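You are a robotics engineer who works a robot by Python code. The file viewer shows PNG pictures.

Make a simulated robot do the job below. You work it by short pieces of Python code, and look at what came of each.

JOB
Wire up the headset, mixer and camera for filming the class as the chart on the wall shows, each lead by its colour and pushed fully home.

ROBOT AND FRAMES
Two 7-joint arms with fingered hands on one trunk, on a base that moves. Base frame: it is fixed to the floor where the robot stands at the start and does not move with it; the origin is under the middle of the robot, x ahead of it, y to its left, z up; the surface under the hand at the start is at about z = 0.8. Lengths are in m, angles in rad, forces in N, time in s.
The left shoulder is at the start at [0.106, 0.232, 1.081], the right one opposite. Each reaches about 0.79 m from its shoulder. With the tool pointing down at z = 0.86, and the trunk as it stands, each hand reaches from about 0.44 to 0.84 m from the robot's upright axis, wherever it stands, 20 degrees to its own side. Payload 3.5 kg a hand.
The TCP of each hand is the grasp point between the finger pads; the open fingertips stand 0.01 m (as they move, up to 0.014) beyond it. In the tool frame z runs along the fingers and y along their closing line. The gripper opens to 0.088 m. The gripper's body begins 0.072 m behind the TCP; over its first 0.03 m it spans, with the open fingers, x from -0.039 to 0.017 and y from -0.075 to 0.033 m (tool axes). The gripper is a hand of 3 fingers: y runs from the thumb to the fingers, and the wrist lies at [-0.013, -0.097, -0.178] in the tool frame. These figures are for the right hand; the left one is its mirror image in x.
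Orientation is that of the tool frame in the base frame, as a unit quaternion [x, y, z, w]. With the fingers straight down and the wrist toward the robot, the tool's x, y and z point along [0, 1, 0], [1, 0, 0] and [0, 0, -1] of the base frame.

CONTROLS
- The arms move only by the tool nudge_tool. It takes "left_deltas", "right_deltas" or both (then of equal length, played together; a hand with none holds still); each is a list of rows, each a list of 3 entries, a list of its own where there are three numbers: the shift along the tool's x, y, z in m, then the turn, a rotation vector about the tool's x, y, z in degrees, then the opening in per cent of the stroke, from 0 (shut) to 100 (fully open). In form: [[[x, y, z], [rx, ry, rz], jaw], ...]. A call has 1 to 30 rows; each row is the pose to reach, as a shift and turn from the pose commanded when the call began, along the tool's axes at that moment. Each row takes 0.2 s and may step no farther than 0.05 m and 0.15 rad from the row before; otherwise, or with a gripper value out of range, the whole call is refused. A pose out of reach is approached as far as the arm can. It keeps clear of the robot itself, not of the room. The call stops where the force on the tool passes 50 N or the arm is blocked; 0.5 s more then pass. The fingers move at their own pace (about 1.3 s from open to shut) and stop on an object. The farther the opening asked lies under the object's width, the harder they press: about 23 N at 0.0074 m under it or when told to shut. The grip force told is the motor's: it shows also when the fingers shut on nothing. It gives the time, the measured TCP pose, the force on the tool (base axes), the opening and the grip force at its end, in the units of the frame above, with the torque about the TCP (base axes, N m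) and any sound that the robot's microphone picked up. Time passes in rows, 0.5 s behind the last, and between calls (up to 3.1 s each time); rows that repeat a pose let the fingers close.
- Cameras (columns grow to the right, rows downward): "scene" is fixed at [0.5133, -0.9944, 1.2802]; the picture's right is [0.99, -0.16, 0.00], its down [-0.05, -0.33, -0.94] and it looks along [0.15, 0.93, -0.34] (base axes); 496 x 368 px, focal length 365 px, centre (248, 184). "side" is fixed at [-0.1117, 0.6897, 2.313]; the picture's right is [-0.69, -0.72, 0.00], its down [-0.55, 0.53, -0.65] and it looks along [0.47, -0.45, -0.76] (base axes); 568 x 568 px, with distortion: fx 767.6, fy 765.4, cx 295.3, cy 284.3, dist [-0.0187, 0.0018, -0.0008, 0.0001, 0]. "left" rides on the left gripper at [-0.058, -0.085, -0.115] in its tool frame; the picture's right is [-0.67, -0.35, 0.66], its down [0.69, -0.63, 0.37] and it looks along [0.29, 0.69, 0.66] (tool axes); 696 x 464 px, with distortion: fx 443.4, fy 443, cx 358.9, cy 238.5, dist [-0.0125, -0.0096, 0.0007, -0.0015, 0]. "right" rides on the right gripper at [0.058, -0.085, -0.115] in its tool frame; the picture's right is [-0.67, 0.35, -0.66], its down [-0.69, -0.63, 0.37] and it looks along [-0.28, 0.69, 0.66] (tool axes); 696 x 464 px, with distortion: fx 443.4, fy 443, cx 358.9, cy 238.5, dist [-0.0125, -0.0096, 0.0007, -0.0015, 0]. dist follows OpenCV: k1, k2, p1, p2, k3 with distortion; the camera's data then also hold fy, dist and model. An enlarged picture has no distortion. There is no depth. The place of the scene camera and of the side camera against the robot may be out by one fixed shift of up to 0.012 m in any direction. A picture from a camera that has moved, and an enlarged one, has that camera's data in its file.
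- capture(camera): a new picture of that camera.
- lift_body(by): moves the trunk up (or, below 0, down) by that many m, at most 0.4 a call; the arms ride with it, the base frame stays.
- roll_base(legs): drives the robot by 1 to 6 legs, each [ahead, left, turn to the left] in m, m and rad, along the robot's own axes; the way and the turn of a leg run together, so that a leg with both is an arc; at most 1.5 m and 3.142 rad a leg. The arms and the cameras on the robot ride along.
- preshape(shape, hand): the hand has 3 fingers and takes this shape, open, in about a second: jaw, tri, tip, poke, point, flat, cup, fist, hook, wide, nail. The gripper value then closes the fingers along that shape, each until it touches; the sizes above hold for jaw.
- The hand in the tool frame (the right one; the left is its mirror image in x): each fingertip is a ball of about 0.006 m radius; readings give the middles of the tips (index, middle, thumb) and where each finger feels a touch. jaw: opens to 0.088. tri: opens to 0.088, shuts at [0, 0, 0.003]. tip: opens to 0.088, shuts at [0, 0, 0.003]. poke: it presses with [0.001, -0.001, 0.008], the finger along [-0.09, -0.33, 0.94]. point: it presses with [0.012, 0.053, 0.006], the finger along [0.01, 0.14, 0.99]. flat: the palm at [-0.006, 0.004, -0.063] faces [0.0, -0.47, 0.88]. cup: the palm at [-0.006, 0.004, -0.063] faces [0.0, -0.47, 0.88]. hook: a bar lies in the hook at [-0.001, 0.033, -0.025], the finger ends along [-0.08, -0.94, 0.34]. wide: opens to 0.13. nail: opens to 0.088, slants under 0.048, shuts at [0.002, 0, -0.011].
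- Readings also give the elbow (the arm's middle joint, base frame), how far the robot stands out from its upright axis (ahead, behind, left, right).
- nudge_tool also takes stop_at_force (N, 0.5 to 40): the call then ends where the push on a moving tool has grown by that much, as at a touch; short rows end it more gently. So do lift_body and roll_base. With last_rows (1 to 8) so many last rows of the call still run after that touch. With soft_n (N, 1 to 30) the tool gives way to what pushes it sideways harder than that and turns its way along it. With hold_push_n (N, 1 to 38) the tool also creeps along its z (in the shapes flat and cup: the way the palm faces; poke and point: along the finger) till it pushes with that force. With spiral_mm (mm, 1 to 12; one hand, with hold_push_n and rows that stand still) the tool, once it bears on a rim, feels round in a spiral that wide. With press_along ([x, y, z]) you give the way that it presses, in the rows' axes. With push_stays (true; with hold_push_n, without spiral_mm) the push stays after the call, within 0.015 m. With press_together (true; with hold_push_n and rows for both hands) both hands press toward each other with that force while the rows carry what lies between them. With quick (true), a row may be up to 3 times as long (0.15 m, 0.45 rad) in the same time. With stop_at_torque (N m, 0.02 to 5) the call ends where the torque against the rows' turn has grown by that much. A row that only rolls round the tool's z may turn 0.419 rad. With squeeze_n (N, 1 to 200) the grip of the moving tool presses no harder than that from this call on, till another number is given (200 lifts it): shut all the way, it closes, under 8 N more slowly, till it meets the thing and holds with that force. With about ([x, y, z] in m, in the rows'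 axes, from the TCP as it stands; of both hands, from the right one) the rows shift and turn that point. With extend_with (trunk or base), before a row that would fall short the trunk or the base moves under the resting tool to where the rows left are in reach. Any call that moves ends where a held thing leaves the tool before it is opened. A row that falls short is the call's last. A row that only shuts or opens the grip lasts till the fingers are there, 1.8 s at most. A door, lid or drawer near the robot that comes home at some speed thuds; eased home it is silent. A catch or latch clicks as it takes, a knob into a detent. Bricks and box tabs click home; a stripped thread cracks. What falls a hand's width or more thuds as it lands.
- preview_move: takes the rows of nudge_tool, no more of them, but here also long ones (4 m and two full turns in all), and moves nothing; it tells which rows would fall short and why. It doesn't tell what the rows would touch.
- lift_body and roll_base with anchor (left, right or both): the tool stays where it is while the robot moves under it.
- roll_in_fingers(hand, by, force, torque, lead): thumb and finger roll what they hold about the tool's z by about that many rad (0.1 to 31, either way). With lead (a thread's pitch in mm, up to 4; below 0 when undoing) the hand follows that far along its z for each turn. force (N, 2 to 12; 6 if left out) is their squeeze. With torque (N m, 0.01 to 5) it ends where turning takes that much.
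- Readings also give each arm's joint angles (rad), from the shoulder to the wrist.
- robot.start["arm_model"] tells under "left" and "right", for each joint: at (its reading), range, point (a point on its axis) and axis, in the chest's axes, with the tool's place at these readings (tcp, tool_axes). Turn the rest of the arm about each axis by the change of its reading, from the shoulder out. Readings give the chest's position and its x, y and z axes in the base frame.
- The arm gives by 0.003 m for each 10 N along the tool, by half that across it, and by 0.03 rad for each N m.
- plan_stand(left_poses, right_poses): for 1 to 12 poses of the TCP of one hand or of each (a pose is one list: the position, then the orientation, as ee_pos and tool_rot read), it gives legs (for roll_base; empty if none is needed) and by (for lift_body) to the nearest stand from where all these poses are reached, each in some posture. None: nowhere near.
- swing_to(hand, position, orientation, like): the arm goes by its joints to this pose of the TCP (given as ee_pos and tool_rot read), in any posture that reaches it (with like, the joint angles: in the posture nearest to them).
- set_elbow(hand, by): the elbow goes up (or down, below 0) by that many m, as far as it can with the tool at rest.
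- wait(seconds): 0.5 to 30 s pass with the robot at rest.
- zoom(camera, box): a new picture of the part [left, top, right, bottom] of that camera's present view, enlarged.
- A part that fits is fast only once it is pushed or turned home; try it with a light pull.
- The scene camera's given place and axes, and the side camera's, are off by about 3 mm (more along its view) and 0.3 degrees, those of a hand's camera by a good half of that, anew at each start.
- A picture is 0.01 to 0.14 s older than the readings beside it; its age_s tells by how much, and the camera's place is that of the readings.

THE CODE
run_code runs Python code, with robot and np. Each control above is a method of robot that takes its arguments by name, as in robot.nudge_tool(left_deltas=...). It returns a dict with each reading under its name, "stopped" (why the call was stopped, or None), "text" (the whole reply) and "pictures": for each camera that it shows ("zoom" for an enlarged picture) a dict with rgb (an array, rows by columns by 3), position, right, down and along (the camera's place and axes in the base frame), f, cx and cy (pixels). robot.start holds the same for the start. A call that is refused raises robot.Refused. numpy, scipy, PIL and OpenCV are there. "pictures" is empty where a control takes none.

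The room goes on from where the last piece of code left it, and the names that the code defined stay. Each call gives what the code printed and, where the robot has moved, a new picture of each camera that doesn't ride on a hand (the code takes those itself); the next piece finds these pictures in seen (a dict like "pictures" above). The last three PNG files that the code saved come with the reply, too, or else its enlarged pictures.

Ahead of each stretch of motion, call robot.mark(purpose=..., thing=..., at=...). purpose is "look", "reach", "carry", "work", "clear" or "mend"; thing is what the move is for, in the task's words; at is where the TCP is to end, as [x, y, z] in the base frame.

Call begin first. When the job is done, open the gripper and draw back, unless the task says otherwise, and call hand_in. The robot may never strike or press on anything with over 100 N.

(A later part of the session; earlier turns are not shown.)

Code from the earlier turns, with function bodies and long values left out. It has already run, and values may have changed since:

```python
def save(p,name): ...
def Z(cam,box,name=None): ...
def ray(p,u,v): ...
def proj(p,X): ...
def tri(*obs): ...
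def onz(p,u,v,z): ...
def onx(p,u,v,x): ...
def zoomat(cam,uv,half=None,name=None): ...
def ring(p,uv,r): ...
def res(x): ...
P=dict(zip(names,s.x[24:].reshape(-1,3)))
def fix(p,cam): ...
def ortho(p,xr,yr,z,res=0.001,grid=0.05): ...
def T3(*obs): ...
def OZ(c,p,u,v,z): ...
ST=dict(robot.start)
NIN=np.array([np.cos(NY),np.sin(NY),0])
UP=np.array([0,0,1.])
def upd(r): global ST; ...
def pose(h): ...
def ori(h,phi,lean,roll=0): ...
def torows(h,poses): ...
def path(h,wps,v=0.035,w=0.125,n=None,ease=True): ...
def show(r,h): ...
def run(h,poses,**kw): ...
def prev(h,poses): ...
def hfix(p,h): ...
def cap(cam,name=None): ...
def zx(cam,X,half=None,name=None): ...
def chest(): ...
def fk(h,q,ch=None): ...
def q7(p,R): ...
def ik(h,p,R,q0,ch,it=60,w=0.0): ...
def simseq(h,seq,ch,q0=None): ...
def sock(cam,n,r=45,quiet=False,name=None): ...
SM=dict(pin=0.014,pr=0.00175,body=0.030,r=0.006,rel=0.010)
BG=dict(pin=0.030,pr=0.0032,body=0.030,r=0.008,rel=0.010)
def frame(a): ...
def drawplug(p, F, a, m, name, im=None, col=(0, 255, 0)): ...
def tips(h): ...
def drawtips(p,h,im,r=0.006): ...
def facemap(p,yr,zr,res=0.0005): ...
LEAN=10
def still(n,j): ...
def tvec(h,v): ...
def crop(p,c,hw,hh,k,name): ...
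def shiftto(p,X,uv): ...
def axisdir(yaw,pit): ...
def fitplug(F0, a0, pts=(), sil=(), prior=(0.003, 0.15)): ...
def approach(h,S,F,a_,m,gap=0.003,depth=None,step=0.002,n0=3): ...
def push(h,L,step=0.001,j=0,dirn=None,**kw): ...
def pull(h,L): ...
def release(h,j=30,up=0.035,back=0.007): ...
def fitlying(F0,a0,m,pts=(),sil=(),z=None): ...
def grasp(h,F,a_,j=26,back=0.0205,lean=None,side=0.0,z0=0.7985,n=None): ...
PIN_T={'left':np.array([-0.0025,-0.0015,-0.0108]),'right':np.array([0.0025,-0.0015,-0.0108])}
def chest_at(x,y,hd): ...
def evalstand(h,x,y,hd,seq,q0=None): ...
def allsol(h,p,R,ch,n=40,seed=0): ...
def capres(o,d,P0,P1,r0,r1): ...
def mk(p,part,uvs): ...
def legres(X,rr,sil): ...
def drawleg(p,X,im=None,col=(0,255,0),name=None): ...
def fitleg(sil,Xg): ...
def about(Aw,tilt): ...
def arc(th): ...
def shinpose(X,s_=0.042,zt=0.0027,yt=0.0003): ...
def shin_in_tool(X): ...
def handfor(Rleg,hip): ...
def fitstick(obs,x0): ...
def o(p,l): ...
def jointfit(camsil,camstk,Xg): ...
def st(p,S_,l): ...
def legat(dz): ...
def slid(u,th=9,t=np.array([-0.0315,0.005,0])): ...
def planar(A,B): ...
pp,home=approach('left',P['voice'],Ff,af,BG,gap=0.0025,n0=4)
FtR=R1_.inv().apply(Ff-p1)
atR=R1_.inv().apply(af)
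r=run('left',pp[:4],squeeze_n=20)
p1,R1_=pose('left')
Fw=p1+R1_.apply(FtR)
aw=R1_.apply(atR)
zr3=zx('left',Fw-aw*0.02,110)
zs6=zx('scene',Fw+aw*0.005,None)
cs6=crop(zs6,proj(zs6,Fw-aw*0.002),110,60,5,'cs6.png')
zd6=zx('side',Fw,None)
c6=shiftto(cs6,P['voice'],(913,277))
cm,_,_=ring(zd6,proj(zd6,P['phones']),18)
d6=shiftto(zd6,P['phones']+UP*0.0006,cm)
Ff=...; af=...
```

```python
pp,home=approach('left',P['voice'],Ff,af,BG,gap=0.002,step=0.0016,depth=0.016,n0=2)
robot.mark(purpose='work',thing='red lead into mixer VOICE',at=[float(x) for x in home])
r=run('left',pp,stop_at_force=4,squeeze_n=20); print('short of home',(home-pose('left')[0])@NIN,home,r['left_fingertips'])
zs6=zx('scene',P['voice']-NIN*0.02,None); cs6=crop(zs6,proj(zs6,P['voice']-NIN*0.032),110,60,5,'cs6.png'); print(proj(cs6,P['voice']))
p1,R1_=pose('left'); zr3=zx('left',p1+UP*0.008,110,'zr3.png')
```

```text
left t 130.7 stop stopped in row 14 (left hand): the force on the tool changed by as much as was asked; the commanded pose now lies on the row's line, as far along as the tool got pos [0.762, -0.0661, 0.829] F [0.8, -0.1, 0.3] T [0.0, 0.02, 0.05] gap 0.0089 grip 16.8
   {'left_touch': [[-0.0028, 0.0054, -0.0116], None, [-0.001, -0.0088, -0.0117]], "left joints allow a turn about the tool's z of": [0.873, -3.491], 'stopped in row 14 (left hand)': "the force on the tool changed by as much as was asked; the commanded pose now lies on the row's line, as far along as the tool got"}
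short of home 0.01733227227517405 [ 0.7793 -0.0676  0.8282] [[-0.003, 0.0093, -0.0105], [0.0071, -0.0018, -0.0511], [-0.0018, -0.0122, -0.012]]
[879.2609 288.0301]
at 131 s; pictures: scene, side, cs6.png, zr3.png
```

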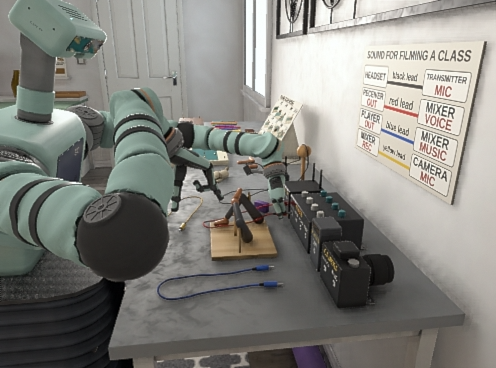

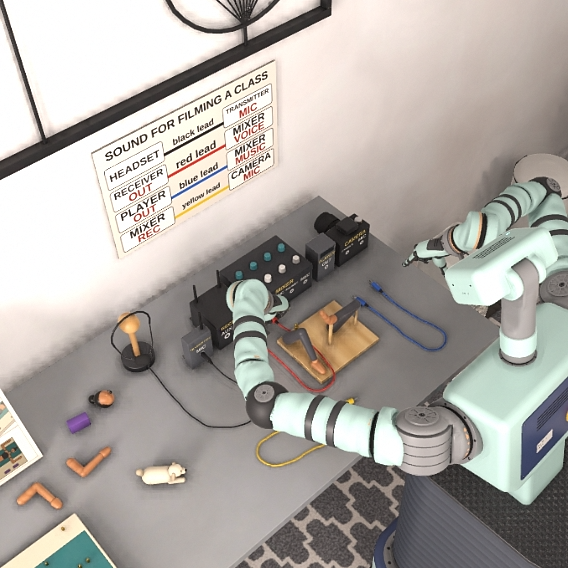

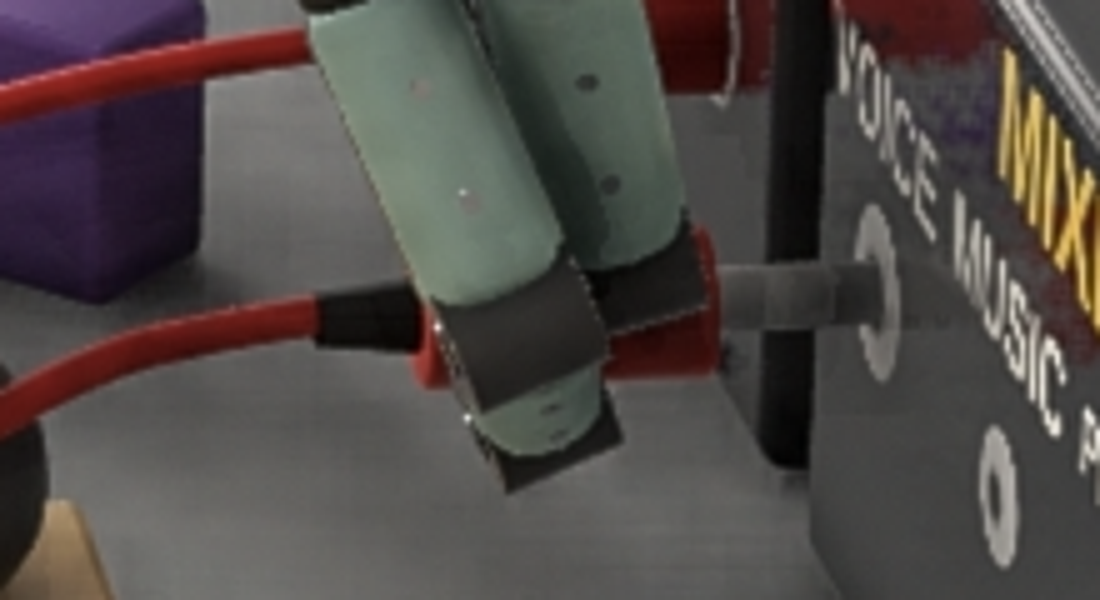

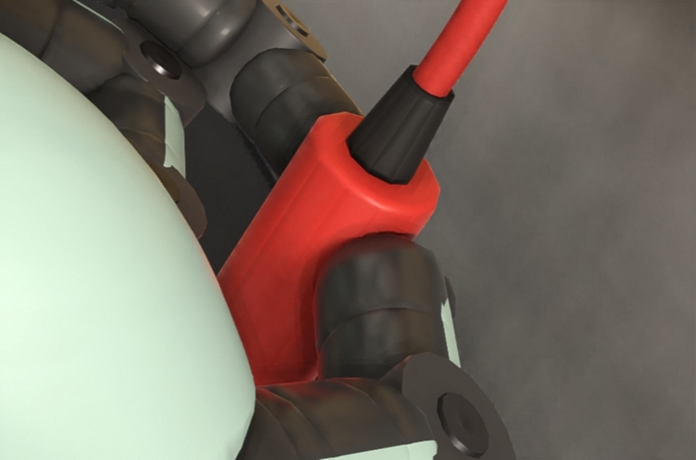

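```python
p0,R0_=pose('left'); t=p0-NIN*0.0155-UP*0.0007
r=run('left',[(p0,R0_,25),(p0+(t-p0)*0.45,R0_,25),(t,R0_,25),(t,R0_,0)],squeeze_n=10); print(tips('left'),r['left_fingertips'])
p1,R1_=pose('left'); zr3=zx('left',p1+UP*0.008,110,'zr3.png')
zs6=zx('scene',P['voice']-NIN*0.02,None); cs6=crop(zs6,proj(zs6,P['voice']-NIN*0.032),110,60,5,'cs6.png')
```

```text
left t 134.3 stop None pos [0.7469, -0.0661, 0.8294] F [1.9, -0.2, 0.3] T [0.0, -0.01, 0.04] gap 0.0014 grip 9.9
   {'left_touch': [[-0.0029, 0.0009, -0.0126], None, [-0.0005, -0.0052, -0.0138]], "left joints allow a turn about the tool's z of": [3.316, -3.316]}
[[ 0.7407 -0.0705  0.8395]
 [ 0.7437 -0.0654  0.875 ]
 [ 0.7429 -0.0575  0.841 ]] [[-0.0033, 0.0043, -0.0114], [0.0072, -0.0032, -0.045], [-0.0021, -0.0089, -0.0119]]
at 134 s; pictures: scene, side, zr3.png, cs6.png
```

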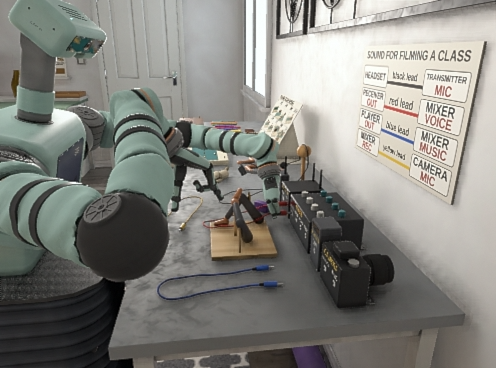

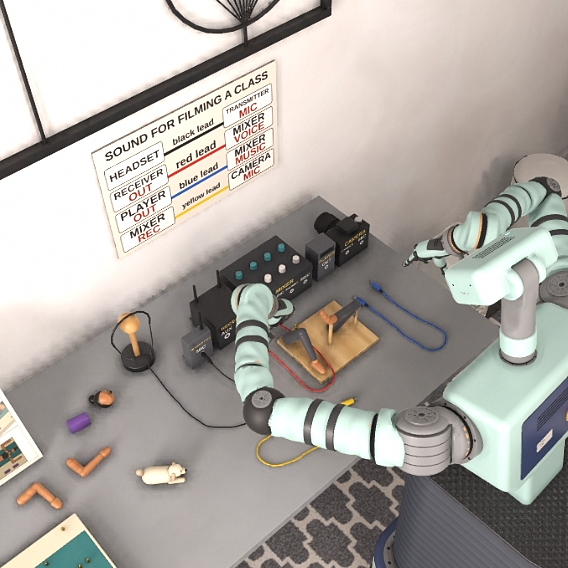

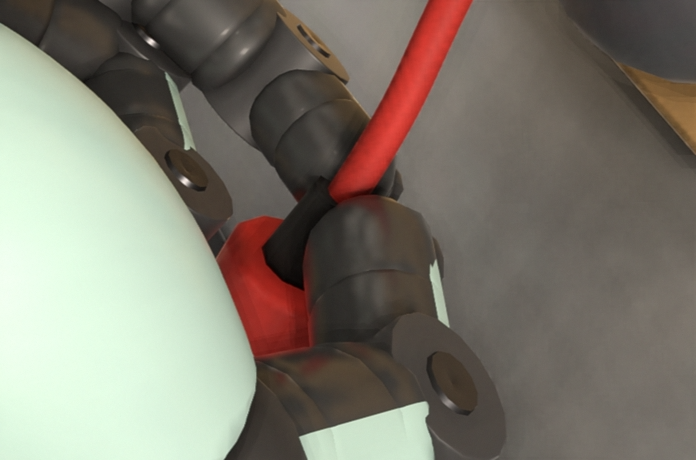

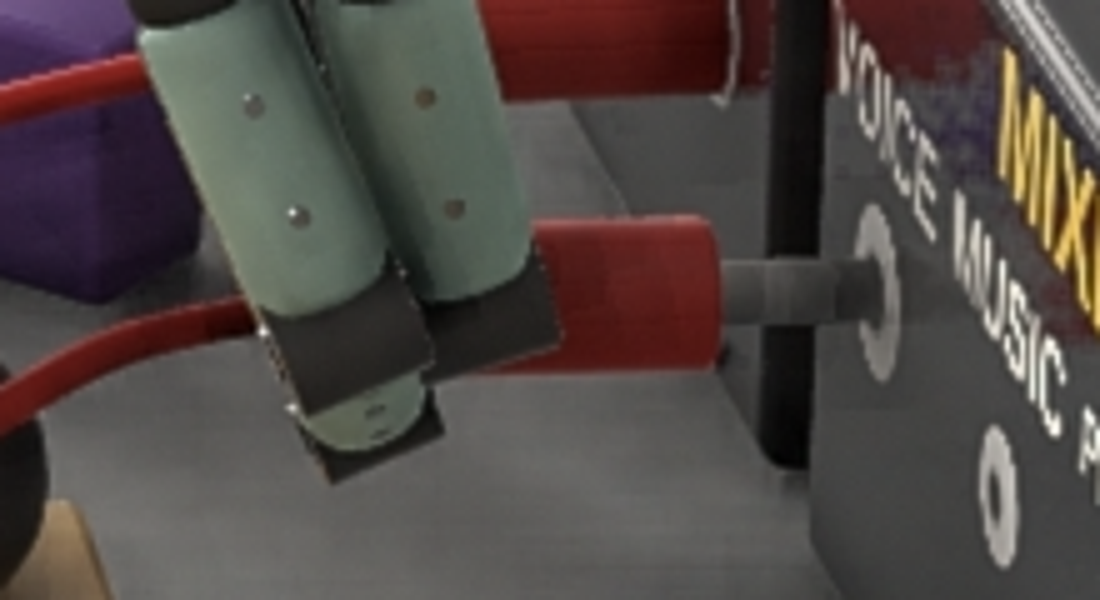

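```python
r=push('left',0.0275,step=0.0016,dirn=NIN+np.array([0,0,0.015]),stop_at_force=16,squeeze_n=12); print(r['left_fingertips'])
zs6=zx('scene',P['voice']-NIN*0.02,None); cs6=crop(zs6,proj(zs6,P['voice']-NIN*0.032),110,60,5,'cs6.png')
p1,R1_=pose('left'); zr3=zx('left',p1+UP*0.008,110,'zr3.png')
```

```text
left t 137.2 stop stopped in row 12 (left hand): the force on the tool changed by as much as was asked; the commanded pose now lies on the row's line, as far along as the tool got pos [0.7591, -0.066, 0.8272] F [-2.7, -1.1, -0.3] T [0.0, -0.02, 0.04] gap 0.0005 grip 12.2
   {'left_touch': [[-0.003, 0.0005, -0.0115], None, [-0.0027, -0.0057, -0.0139]], "left joints allow a turn about the tool's z of": [1.047, -3.491], 'stopped in row 12 (left hand)': "the force on the tool changed by as much as was asked; the commanded pose now lies on the row's line, as far along as the tool got"}
[[-0.0033, 0.0043, -0.0099], [0.0077, -0.0023, -0.0489], [-0.004, -0.0096, -0.0119]]
at 137 s; pictures: scene, side, cs6.png, zr3.png
```

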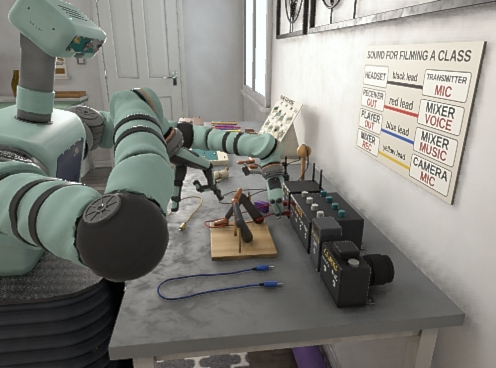

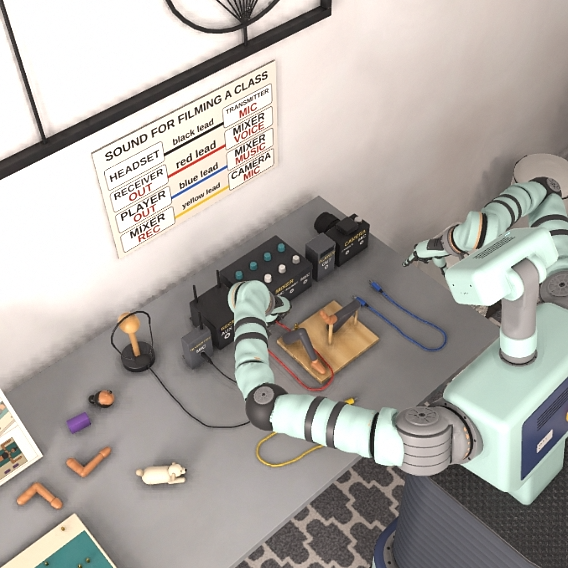

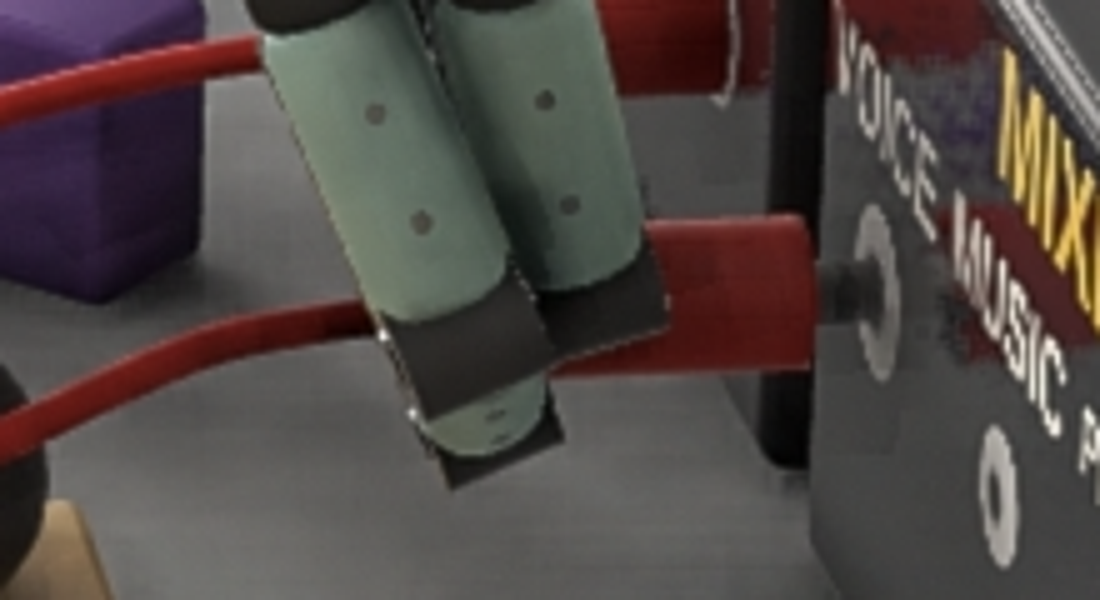

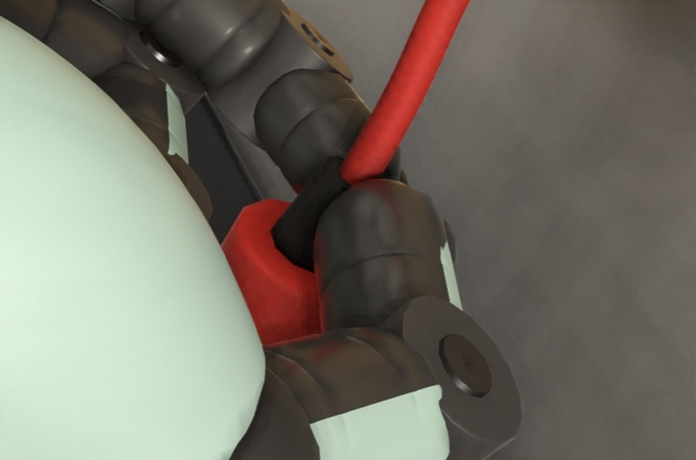

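```python
r=push('left',0.014,step=0.0014,dirn=NIN+np.array([0,-0.02,0.03]),stop_at_force=22,squeeze_n=14); print(r['left_fingertips'])
zs6=zx('scene',P['voice']-NIN*0.02,None); cs6=crop(zs6,proj(zs6,P['voice']-NIN*0.032),110,60,5,'cs6.png')
p1,R1_=pose('left'); zr3=zx('left',p1+UP*0.008,110,'zr3.png')
```

```text
left t 139.5 stop None pos [0.7684, -0.0667, 0.8264] F [-15.6, 1.2, -0.5] T [-0.03, -0.21, -0.02] gap 0.0 grip 13.8
   {'left_touch': [[-0.0017, 0.0018, -0.0123], None, [-0.0026, -0.0036, -0.0139]], "left joints allow a turn about the tool's z of": [0.698, -3.491], 'heard': 'snap'}
[[-0.0036, 0.003, -0.0111], [0.0077, -0.0023, -0.0489], [-0.0043, -0.0076, -0.0127]]
at 140 s; pictures: scene, side, cs6.png, zr3.png
```

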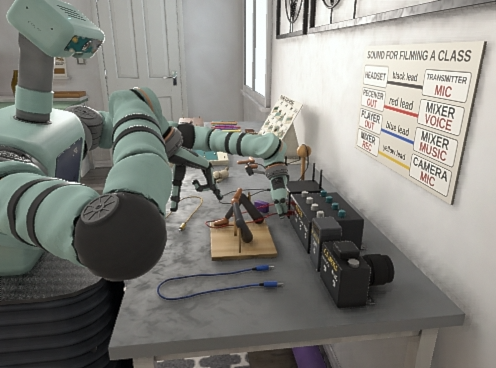

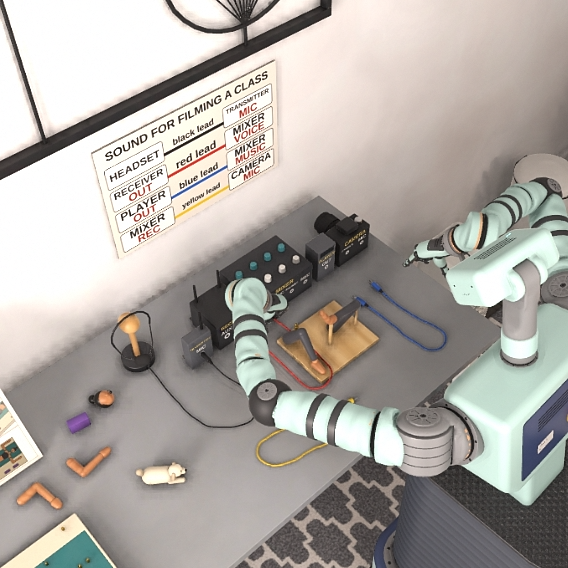

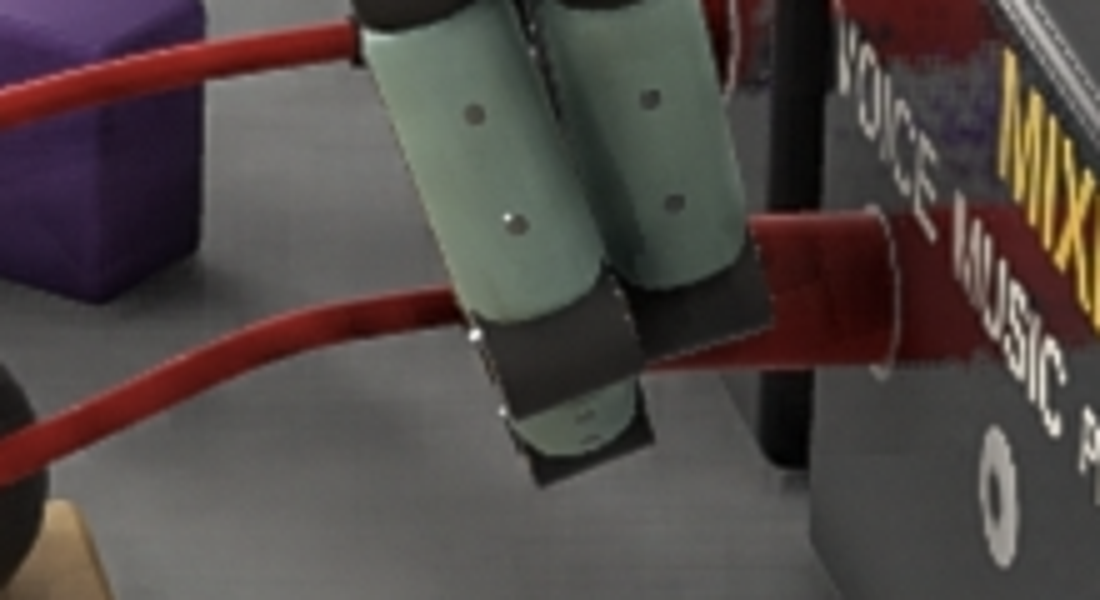

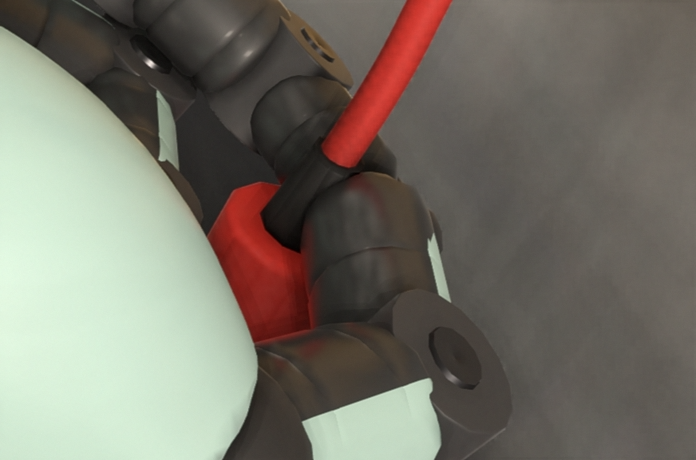

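```python
r=pull('left',0.0093)
zs6=zx('scene',P['voice']-NIN*0.02,None); cs6=crop(zs6,proj(zs6,P['voice']-NIN*0.032),110,60,5,'cs6.png')
Lc=cap('left'); p0,R0_=pose('left')
def camat(c,h,p,R):
    pa,Ra=pose(h); Rd=R*Ra.inv(); q=dict(c); q['position']=p+Rd.apply(c['position']-pa)
    for k in('right','down','along'): q[k]=Rd.apply(c[k])
    return q
tg=np.array([P[n]-NIN*0.015 for n in('music','rec','player','cammic')])
for p in([0.66,0.16,0.98],[0.68,0.15,0.96]):
    for phi in(20,30,40):
        print(p,phi,proj(camat(Lc,'left',np.array(p),ori('left',phi,LEAN)),tg).round().tolist())
```

```text
left t 141.0 stop None pos [0.7653, -0.0664, 0.8264] F [0.8, 1.7, -1.7] T [-0.04, -0.02, 0.01] gap 0.0 grip 14.5
   {'left_mean force': [2.28, 1.42, -0.24], 'left_touch': [[-0.0022, -0.0018, -0.0101], None, [-0.002, -0.0022, -0.0095]], 'right_mean force': [-0.16, 0.26, -0.19], "left joints allow a turn about the tool's z of": [0.873, -3.491]}
[0.66, 0.16, 0.98] 20 [[360.0, 131.0], [349.0, 70.0], [342.0, 30.0], [332.0, -28.0]]
[0.66, 0.16, 0.98] 30 [[389.0, 87.0], [385.0, 17.0], [383.0, -30.0], [379.0, -100.0]]
[0.66, 0.16, 0.98] 40 [[425.0, 42.0], [431.0, -38.0], [434.0, -94.0], [440.0, -180.0]]
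[0.68, 0.15, 0.96] 20 [[358.0, 117.0], [347.0, 54.0], [340.0, 13.0], [330.0, -46.0]]
[0.68, 0.15, 0.96] 30 [[389.0, 73.0], [385.0, 0.0], [382.0, -49.0], [378.0, -121.0]]
[0.68, 0.15, 0.96] 40 [[427.0, 28.0], [432.0, -57.0], [436.0, -116.0], [441.0, -205.0]]
at 141 s; pictures: scene, side, cs6.png
```

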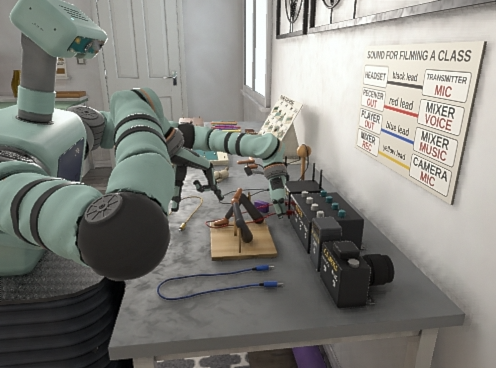

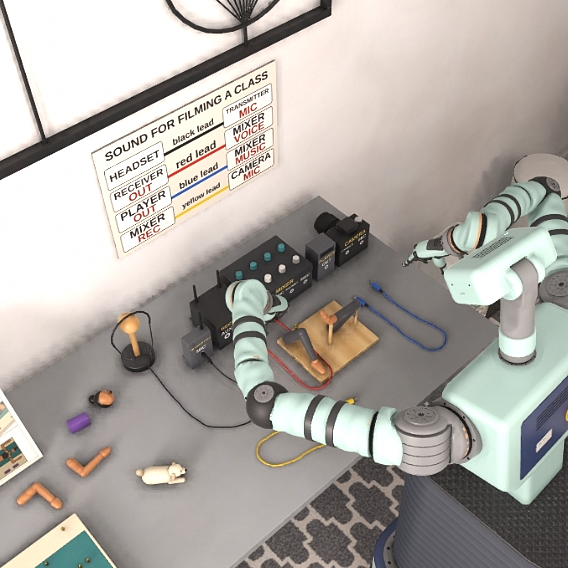

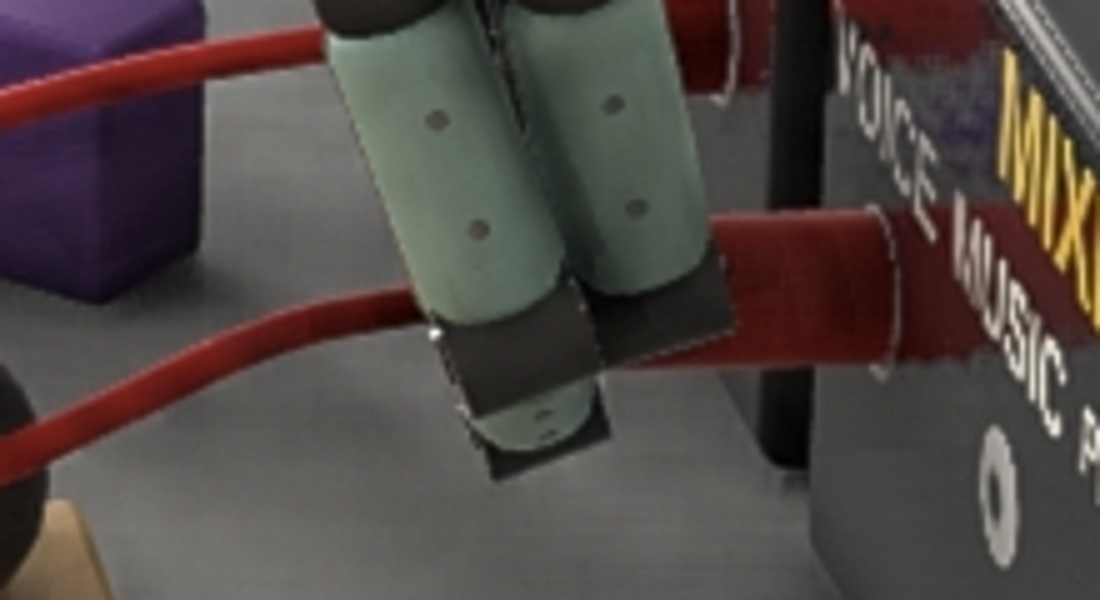

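```python
p0,R0_=pose('left'); parkL=np.array([0.665,0.165,0.99])
robot.mark(purpose='clear',thing='red lead at mixer VOICE',at=[float(x) for x in parkL])
mv=[(p0,R0_,26)]+[(p,R,26) for p,R,j in path('left',[(p0+[-0.002,0,0.04],R0_,26),([0.745,-0.03,0.94],ori('left',0,LEAN),26),(parkL,ori('left',16,LEAN),26)],v=0.033)]
if prev('left',mv)['text'].startswith('every'): r=run('left',mv); print(r['left_elbow'])
zb1=zx('side',[0.675,-0.31,0.805],None,'zb1.png'); zb2=zx('right',[0.675,-0.31,0.805],None,'zb2.png')
zv=zx('side',P['voice']-NIN*0.03+[0,0.03,0],None,'zv.png')
```

```text
every row is in reach
left fingertips at the last pose, as now bent (base frame): [[0.657, 0.162, 1.001], [0.66, 0.166, 1.041], [0.656, 0.169, 1.003]]
left t 145.2 stop None pos [0.6602, 0.1659, 0.9909] F [-0.5, 0.4, -0.8] T [0.0, 0.02, 0.02] gap 0.0233 grip 0.2
   {"left joints allow a turn about the tool's z of": [0.524, -2.443]}
[0.3393, 0.3276, 1.1245]
at 145 s; pictures: scene, side, zb1.png, zb2.png, zv.png
```

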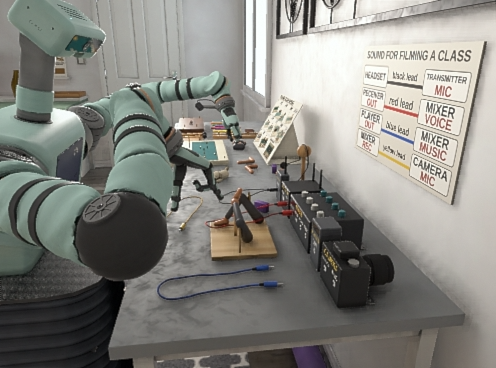

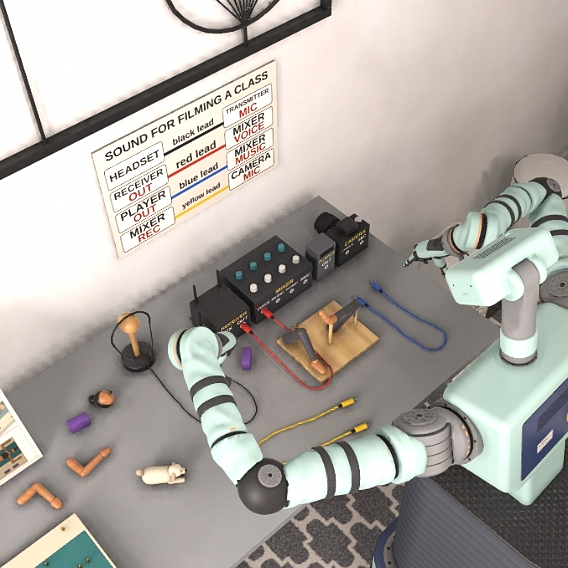

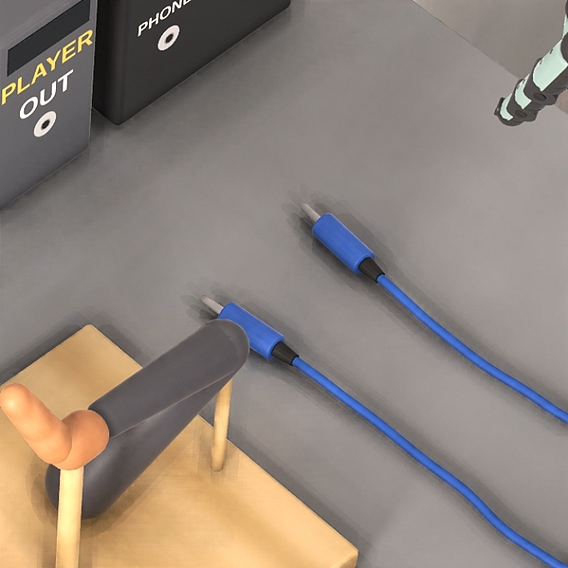

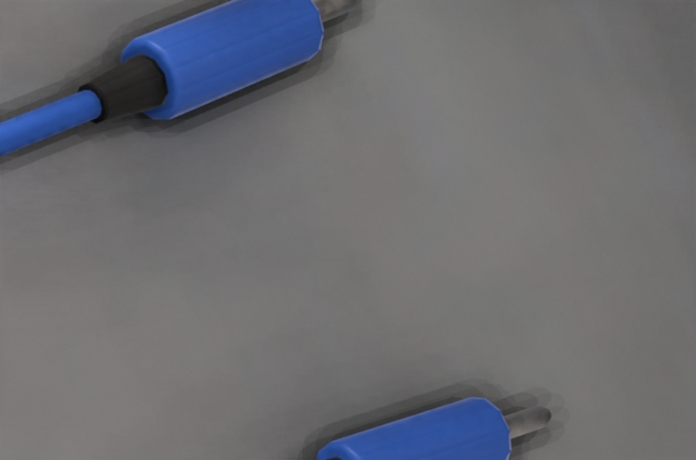

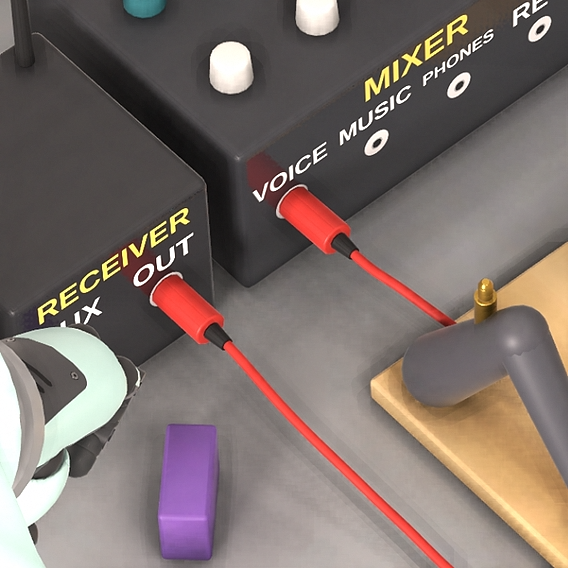

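```python
Fb1,ab1=fitlying(np.array([0.685,-0.277]),np.array([1,0,0.]),SM,[(zb1,203,298,0.013,.0005),(zb1,297,362,-0.039,.0005),(zb2,91,104,-0.039,.0007)])
Fb2,ab2=fitlying(np.array([0.685,-0.342]),np.array([1,0,0.]),SM,[(zb1,304,205,0.013,.0005),(zb1,381,279,-0.039,.0005),(zb2,550,415,0.013,.0007)])
def hover(h,F,a_,z=0.833):
    R=ori(h,np.degrees(np.arctan2(a_[1],a_[0])),LEAN); t=F-a_*0.0205-R.apply(PIN_T[h]); t[2]=z; return t,R
hv,Rh=hover('right',Fb1,ab1); Rr=ori('right',-1.5,LEAN)
for n in('music','phones','rec','player','cammic'): P[n][2]=0.8392
robot.mark(purpose='reach',thing='blue lead, first plug',at=[float(hv[0]),float(hv[1]),0.797])
mv=path('right',[([0.64,-0.31,0.90],ori('right',-18,LEAN),35),(hv,Rh,26)],v=0.03)
lo_=hv.copy(); lo_[2]=0.795
t=prev('right',mv+[(lo_,Rh,26),(np.array([0.745,-0.26,0.85]),Rr,0),(np.array([0.75,-0.112,0.83]),Rr,0),(np.array([0.783,-0.112,0.83]),Rr,0)])['text']
simseq('right',[('hv',hv,Rh),('lo',lo_,Rh),('music',[0.783,-0.112,0.83],Rr)],chest())
if t.startswith('every'):
    r=run('right',mv,squeeze_n=5); print(r['right_elbow'],r['right_fingertips'])
    zr1=zx('right',Fb1-ab1*0.012,110); drawtips(zr1,'right',drawplug(zr1,Fb1,ab1,SM,None)).save('fit.png'); save(zr1,'zr1.png')
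```

```text
F [ 0.6797 -0.2788] yaw 3.4 res [ 0.1  0.3 -0.1  0.2 -0.1  0.2 -0.3 -0.3 -0.2]
F [ 0.6854 -0.346 ] yaw -7.9 res [-0.1  0.2 -0.2 -0.  -0.1  0.   0.2 -0.2  0.2]
every row is in reach
right fingertips at the last pose, as now bent (base frame): [[0.785, -0.065, 0.827], [0.784, -0.116, 0.87], [0.782, -0.163, 0.828]]
hv       err 0.0001 q [ 0.95  0.57 -0.36  1.69  1.84 -1.85 -0.28] margin 0.83 elbow [ 0.44 -0.53  0.89] wrist [ 0.65 -0.38  1.01]
lo       err 0.0000 q [ 0.89  0.53 -0.35  1.65  1.76 -1.81 -0.38] margin 0.86 elbow [ 0.43 -0.52  0.87] wrist [ 0.65 -0.38  0.97]
music    err 0.0001 q [ 1.5   0.09 -0.39  0.63  1.49 -1.48 -0.67] margin 0.49 elbow [ 0.51 -0.34  0.99] wrist [ 0.76 -0.21  1.01]
right t 148.5 stop None pos [0.6647, -0.2784, 0.8335] F [0.1, -0.3, 0.2] T [0.02, -0.05, -0.03] gap 0.0235 grip 0.0
   {"right joints allow a turn about the tool's z of": [2.443, -3.84]}
[0.4354, -0.5218, 0.8728] [[0.0021, 0.0171, -0.0115], [-0.0069, -0.0035, -0.0391], [0.001, -0.0181, -0.0124]]
at 149 s; pictures: scene, side, fit.png, zr1.png
```

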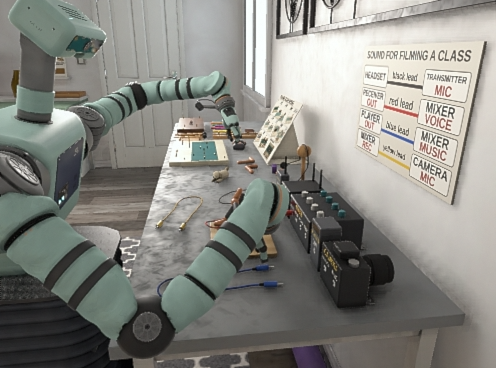

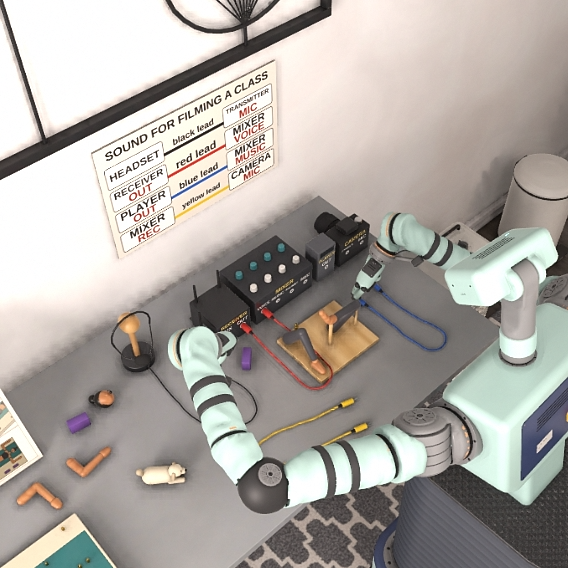

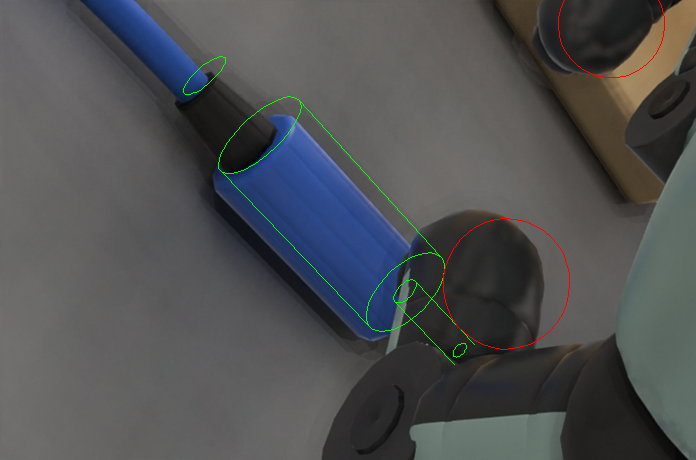

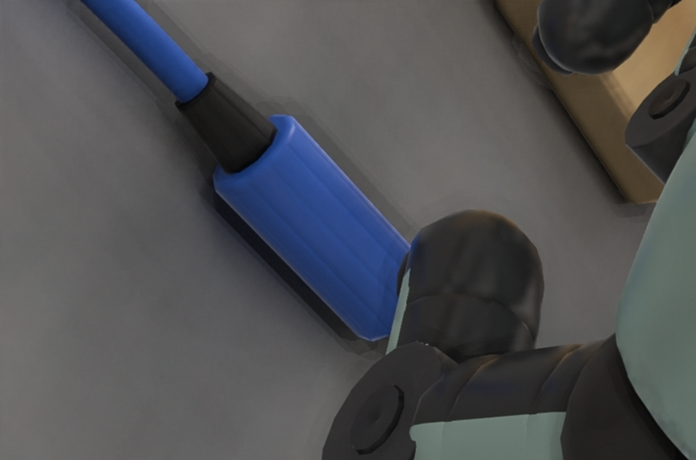

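```python
Fh,ah=fitlying(Fb1,ab1,SM,[(zr1,195,89,-0.039,.0003)],[(zr1,296,120,.006,.0002),(zr1,408,244,.006,.0002),(zr1,216,192,.006,.0002),(zr1,360,334,.006,.0002)])
Fg=0.5*(Fh+Fb1); ag=(ah+ab1)/np.linalg.norm(ah+ab1)
r=upd(robot.set_elbow(hand='right',by=0.09)); print(r['right_elbow'],r['right_ee_pos'])
Gp=grasp('right',Fg,ag,26,back=0.021); print(ST['right_elbow'])
zr2=zx('right',Fg-ag*0.02,110); drawtips(zr2,'right',drawplug(zr2,Fg,ag,SM,None)).save('fit.png'); save(zr2,'zr2.png')
```

```text
F [ 0.6798 -0.2807] yaw 4.0 res [ 0.5 -0.1  0.1 -0.  -1.2  0.3 -1.1]
[0.453, -0.5896, 0.9705] [0.6646, -0.2785, 0.8333]
right t 150.6 stop None pos [0.6615, -0.2823, 0.7984] F [-0.1, 0.0, 0.2] T [0.01, 0.0, -0.02] gap 0.0235 grip 0.0
   {"right joints allow a turn about the tool's z of": [2.967, -3.665]}
right t 152.9 stop None pos [0.6625, -0.2811, 0.7958] F [-0.7, 1.1, 1.7] T [0.0, -0.01, -0.02] gap 0.0107 grip 4.9
   {'left_mean force': [0.12, 0.02, 0.1], 'right_mean force': [0.26, 0.56, 2.34], 'right_touch': [[0.0038, 0.0085, -0.0094], None, [0.0023, -0.0075, -0.0115]], "right joints allow a turn about the tool's z of": [2.967, -3.665]}
[[0.003, 0.0089, -0.0119], [-0.0079, -0.0041, -0.0417], [0.0028, -0.0119, -0.0115]]
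[0.4476, -0.5855, 0.9454]
at 153 s; pictures: scene, side, fit.png, zr2.png
```

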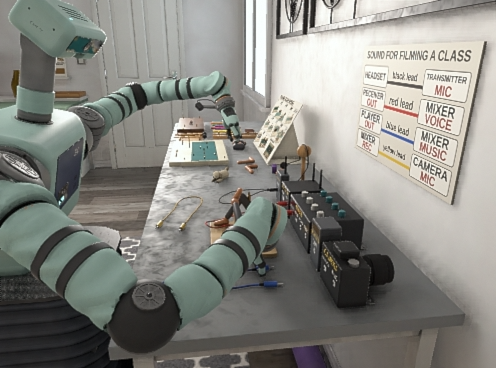

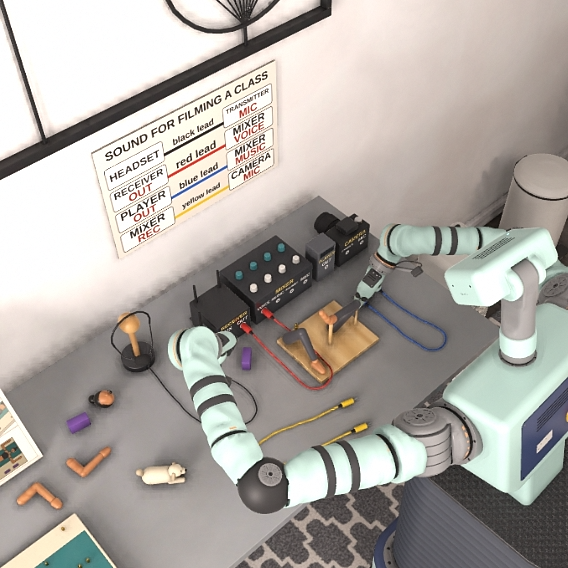

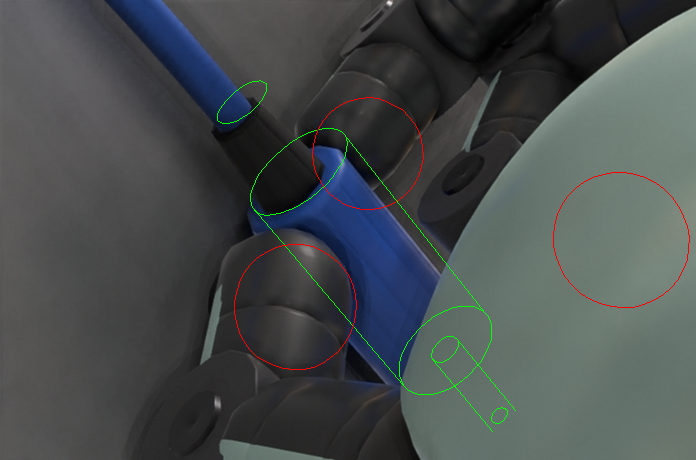

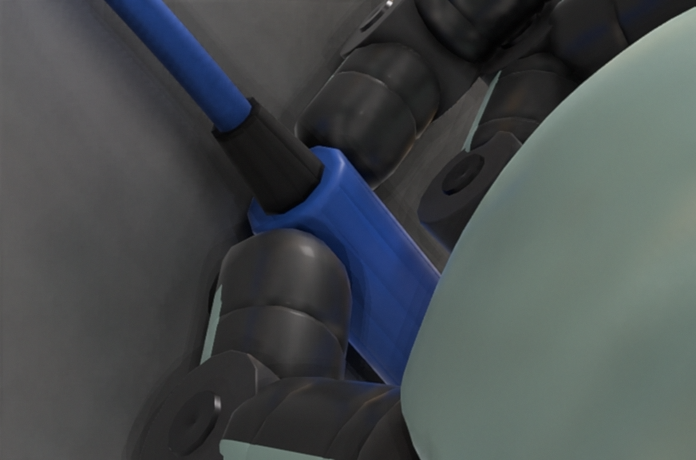

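```python
p0,R0_=pose('right')
Fh,ah=fitlying(Fg,ag,SM,[(zr2,235,115,-0.039,.0003)],[(zr2,343,155,.006,.0002),(zr2,438,271,.006,.0002),(zr2,352,346,.006,.0002),(zr2,385,382,.006,.0002)],z=p0[2]+0.0103)
FtB=R0_.inv().apply(Fh-p0); atB=R0_.inv().apply(ah); print(FtB,atB)
pre=P['music']-NIN*(0.013+0.009)-Rr.apply(FtB); print(pre)
robot.mark(purpose='carry',thing='blue lead to mixer MUSIC',at=[float(x) for x in pre])
mv=path('right',[(p0+[0.003,-0.001,0.02],R0_,0),([0.715,-0.262,0.845],ori('right',10,LEAN),0),([0.742,-0.19,0.848],ori('right',10,LEAN),0),(pre+[0,0,0.001],Rr,0)],v=0.016)
print(len(mv),[ (p-p0).round(3) for p,R,j in mv[:3]])
if prev('right',mv)['text'].startswith('every'):
    r=run('right',mv,squeeze_n=20); print(r['right_fingertips'],r['right_elbow'])
def views(h,Ft,at,m,S_,cams=('side','left')):
    p1,R1_=pose(h); Fw=p1+R1_.apply(Ft); aw=R1_.apply(at)
    zh=zx(h,Fw-aw*0.02,110); drawplug(zh,Fw,aw,m,'vh.png'); out=[zh]
    for i,c in enumerate(cams):
        z=zx(c,Fw,None)
        k=(4 if c=='side' else 4 if c=='scene' else 2); hw=440//k; hh=300//k
        q=crop(z,proj(z,Fw+aw*0.003),hw,hh,k,f'v{i}.png'); out.append(q)
        print(c,'socket',proj(q,S_).round(),'tip',proj(q,Fw+aw*m['pin']).round(),'front',proj(q,Fw).round(),'end',proj(q,Fw-aw*0.039).round())
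    return Fw,aw,out
Fw,aw,(vh,v0,v1)=views('right',FtB,atB,SM,P['music'])
```

```text
F [ 0.6799 -0.2814] yaw 4.1 res [ 0.3 -0.1  0.1 -0.3  0.3  0.4 -0.2]
[-0.0189 -0.0014 -0.0071] [-0.9845  0.011   0.1753]
[ 0.7551 -0.1101  0.8289]
17 [array([ 0.001, -0.001,  0.009]), array([ 0.004, -0.001,  0.022]), array([0.014, 0.001, 0.032])]
every row is in reach
right fingertips at the last pose, as now bent (base frame): [[0.749, -0.1, 0.84], [0.754, -0.114, 0.871], [0.75, -0.121, 0.84]]
right t 156.8 stop None pos [0.7544, -0.1105, 0.8282] F [0.6, -0.4, 0.5] T [-0.01, -0.01, 0.01] gap 0.0062 grip 8.8
   {'right_touch': [[0.0032, 0.004, -0.0106], None, [0.0016, -0.0085, -0.0109]], "right joints allow a turn about the tool's z of": [2.443, -0.349]}
[[0.0024, 0.0063, -0.0108], [-0.0071, 0.0002, -0.0501], [0.0028, -0.0119, -0.0115]] [0.5226, -0.3999, 0.99]
side socket [315. 191.] tip [379. 248.] front [464. 319.] end [723. 533.]
left socket [299. 440.] tip [372. 374.] front [463. 279.] end [754. -27.]
at 158 s; pictures: scene, side, vh.png, v0.png, v1.png
```

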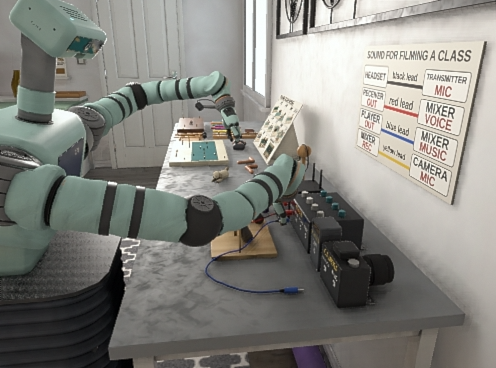

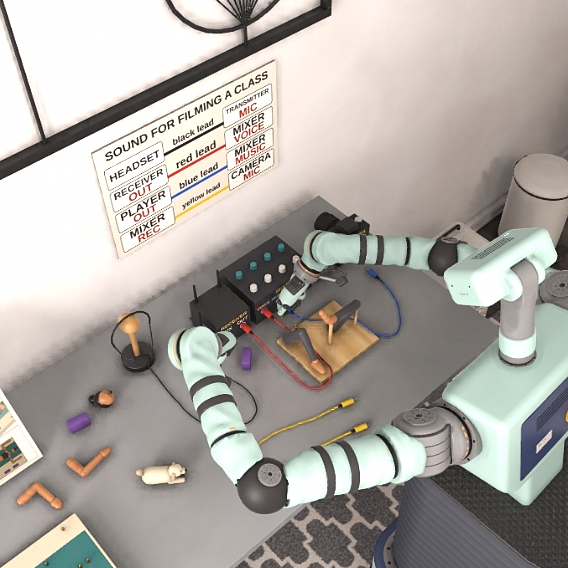

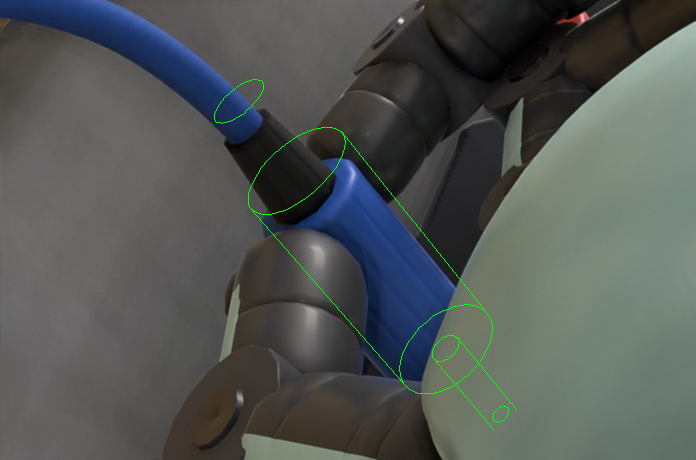

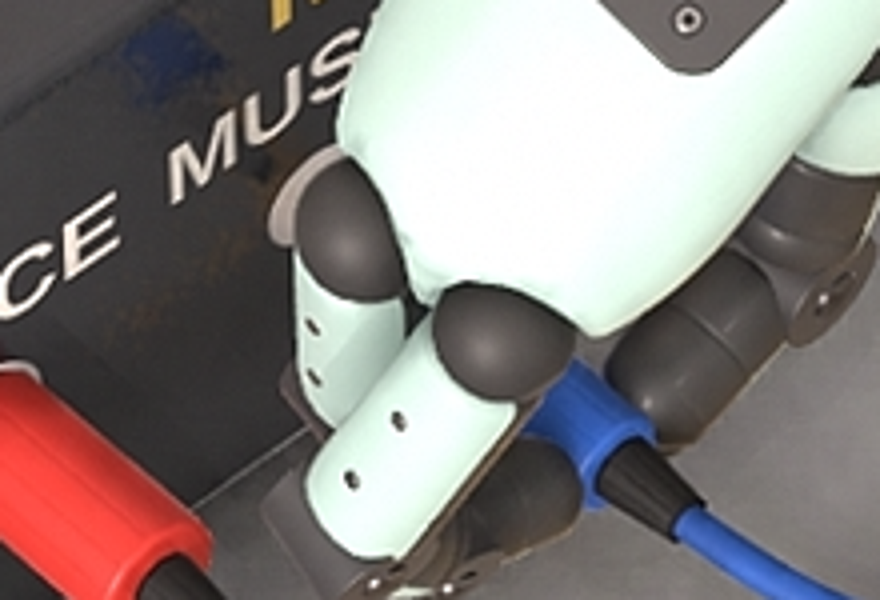

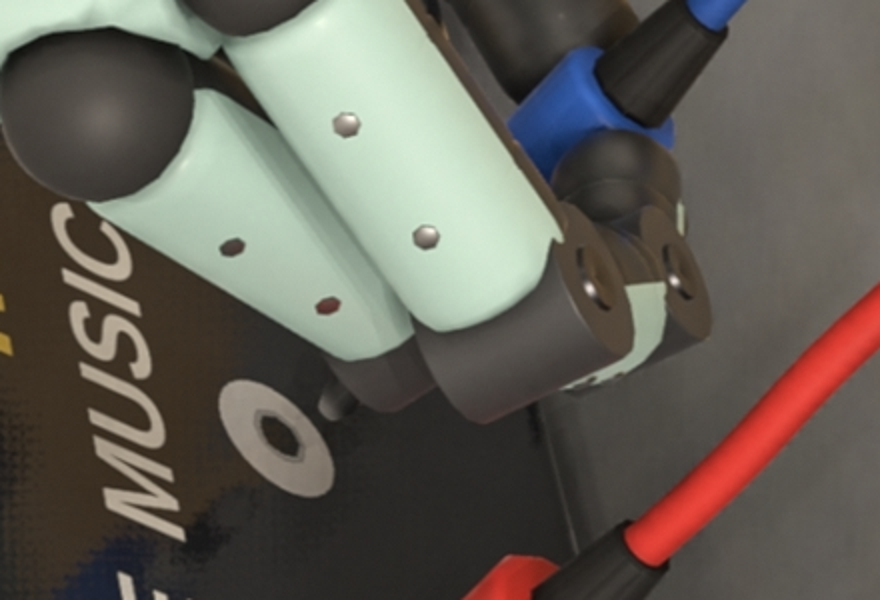

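```python
zs_=zx('side',Fw,None); cm,_,_=ring(zs_,proj(zs_,P['voice']*0+P['rec']),18) if False else (None,None,None)
zsc=zx('scene',Fw,None); csc=crop(zsc,proj(zsc,Fw),110,75,4,'v2.png'); print(proj(csc,P['music']),proj(csc,Fw+aw*0.013),proj(csc,Fw-aw*0.039))
l1=shiftto(v1,P['music'],(277,437)); s0=shiftto(v0,P['music'],(313,196))
p1,R1_=pose('right')
Ff,af=fitplug(Fw,aw,[(l1,331,413,0.0125,.0003),(l1,705,16,-0.039,.0003),(vh,243,128,-0.039,.0005),(s0,689,519,-0.039,.0005)],[(vh,356,166,.006,.0004),(vh,455,283,.006,.0004),(vh,363,352,.006,.0004),(vh,384,377,.006,.0004)])
print('tip-socket',(Ff+af*0.013-P['music'])*1000, 'in tool',R1_.inv().apply(Ff-p1),R1_.inv().apply(af))
drawplug(vh,Ff,af,SM,'vh.png'); drawplug(l1,Ff,af,SM,'v1.png'); drawplug(csc,Ff,af,SM,'v2.png')
```

```text
[636.1767 284.5273] [553.3812 296.5558] [107.4672 324.0861]
F [ 0.7765 -0.112   0.837 ] yaw 0.1 pitch 0.1 res [ 0.  -0.6  0.8 -0.6 -0.7  0.6 -0.4  2.4  1.9 -0.1 -0.2  0.   0.2  0.5  0.6  1.   1.6  0.  -0.5  0.1  0. ]
tip-socket [-4.9639  0.4528 -2.1462] in tool [-0.0233 -0.001  -0.0049] [-0.9853  0.0221  0.1693]
at 159 s; pictures: vh.png, v1.png, v2.png
```

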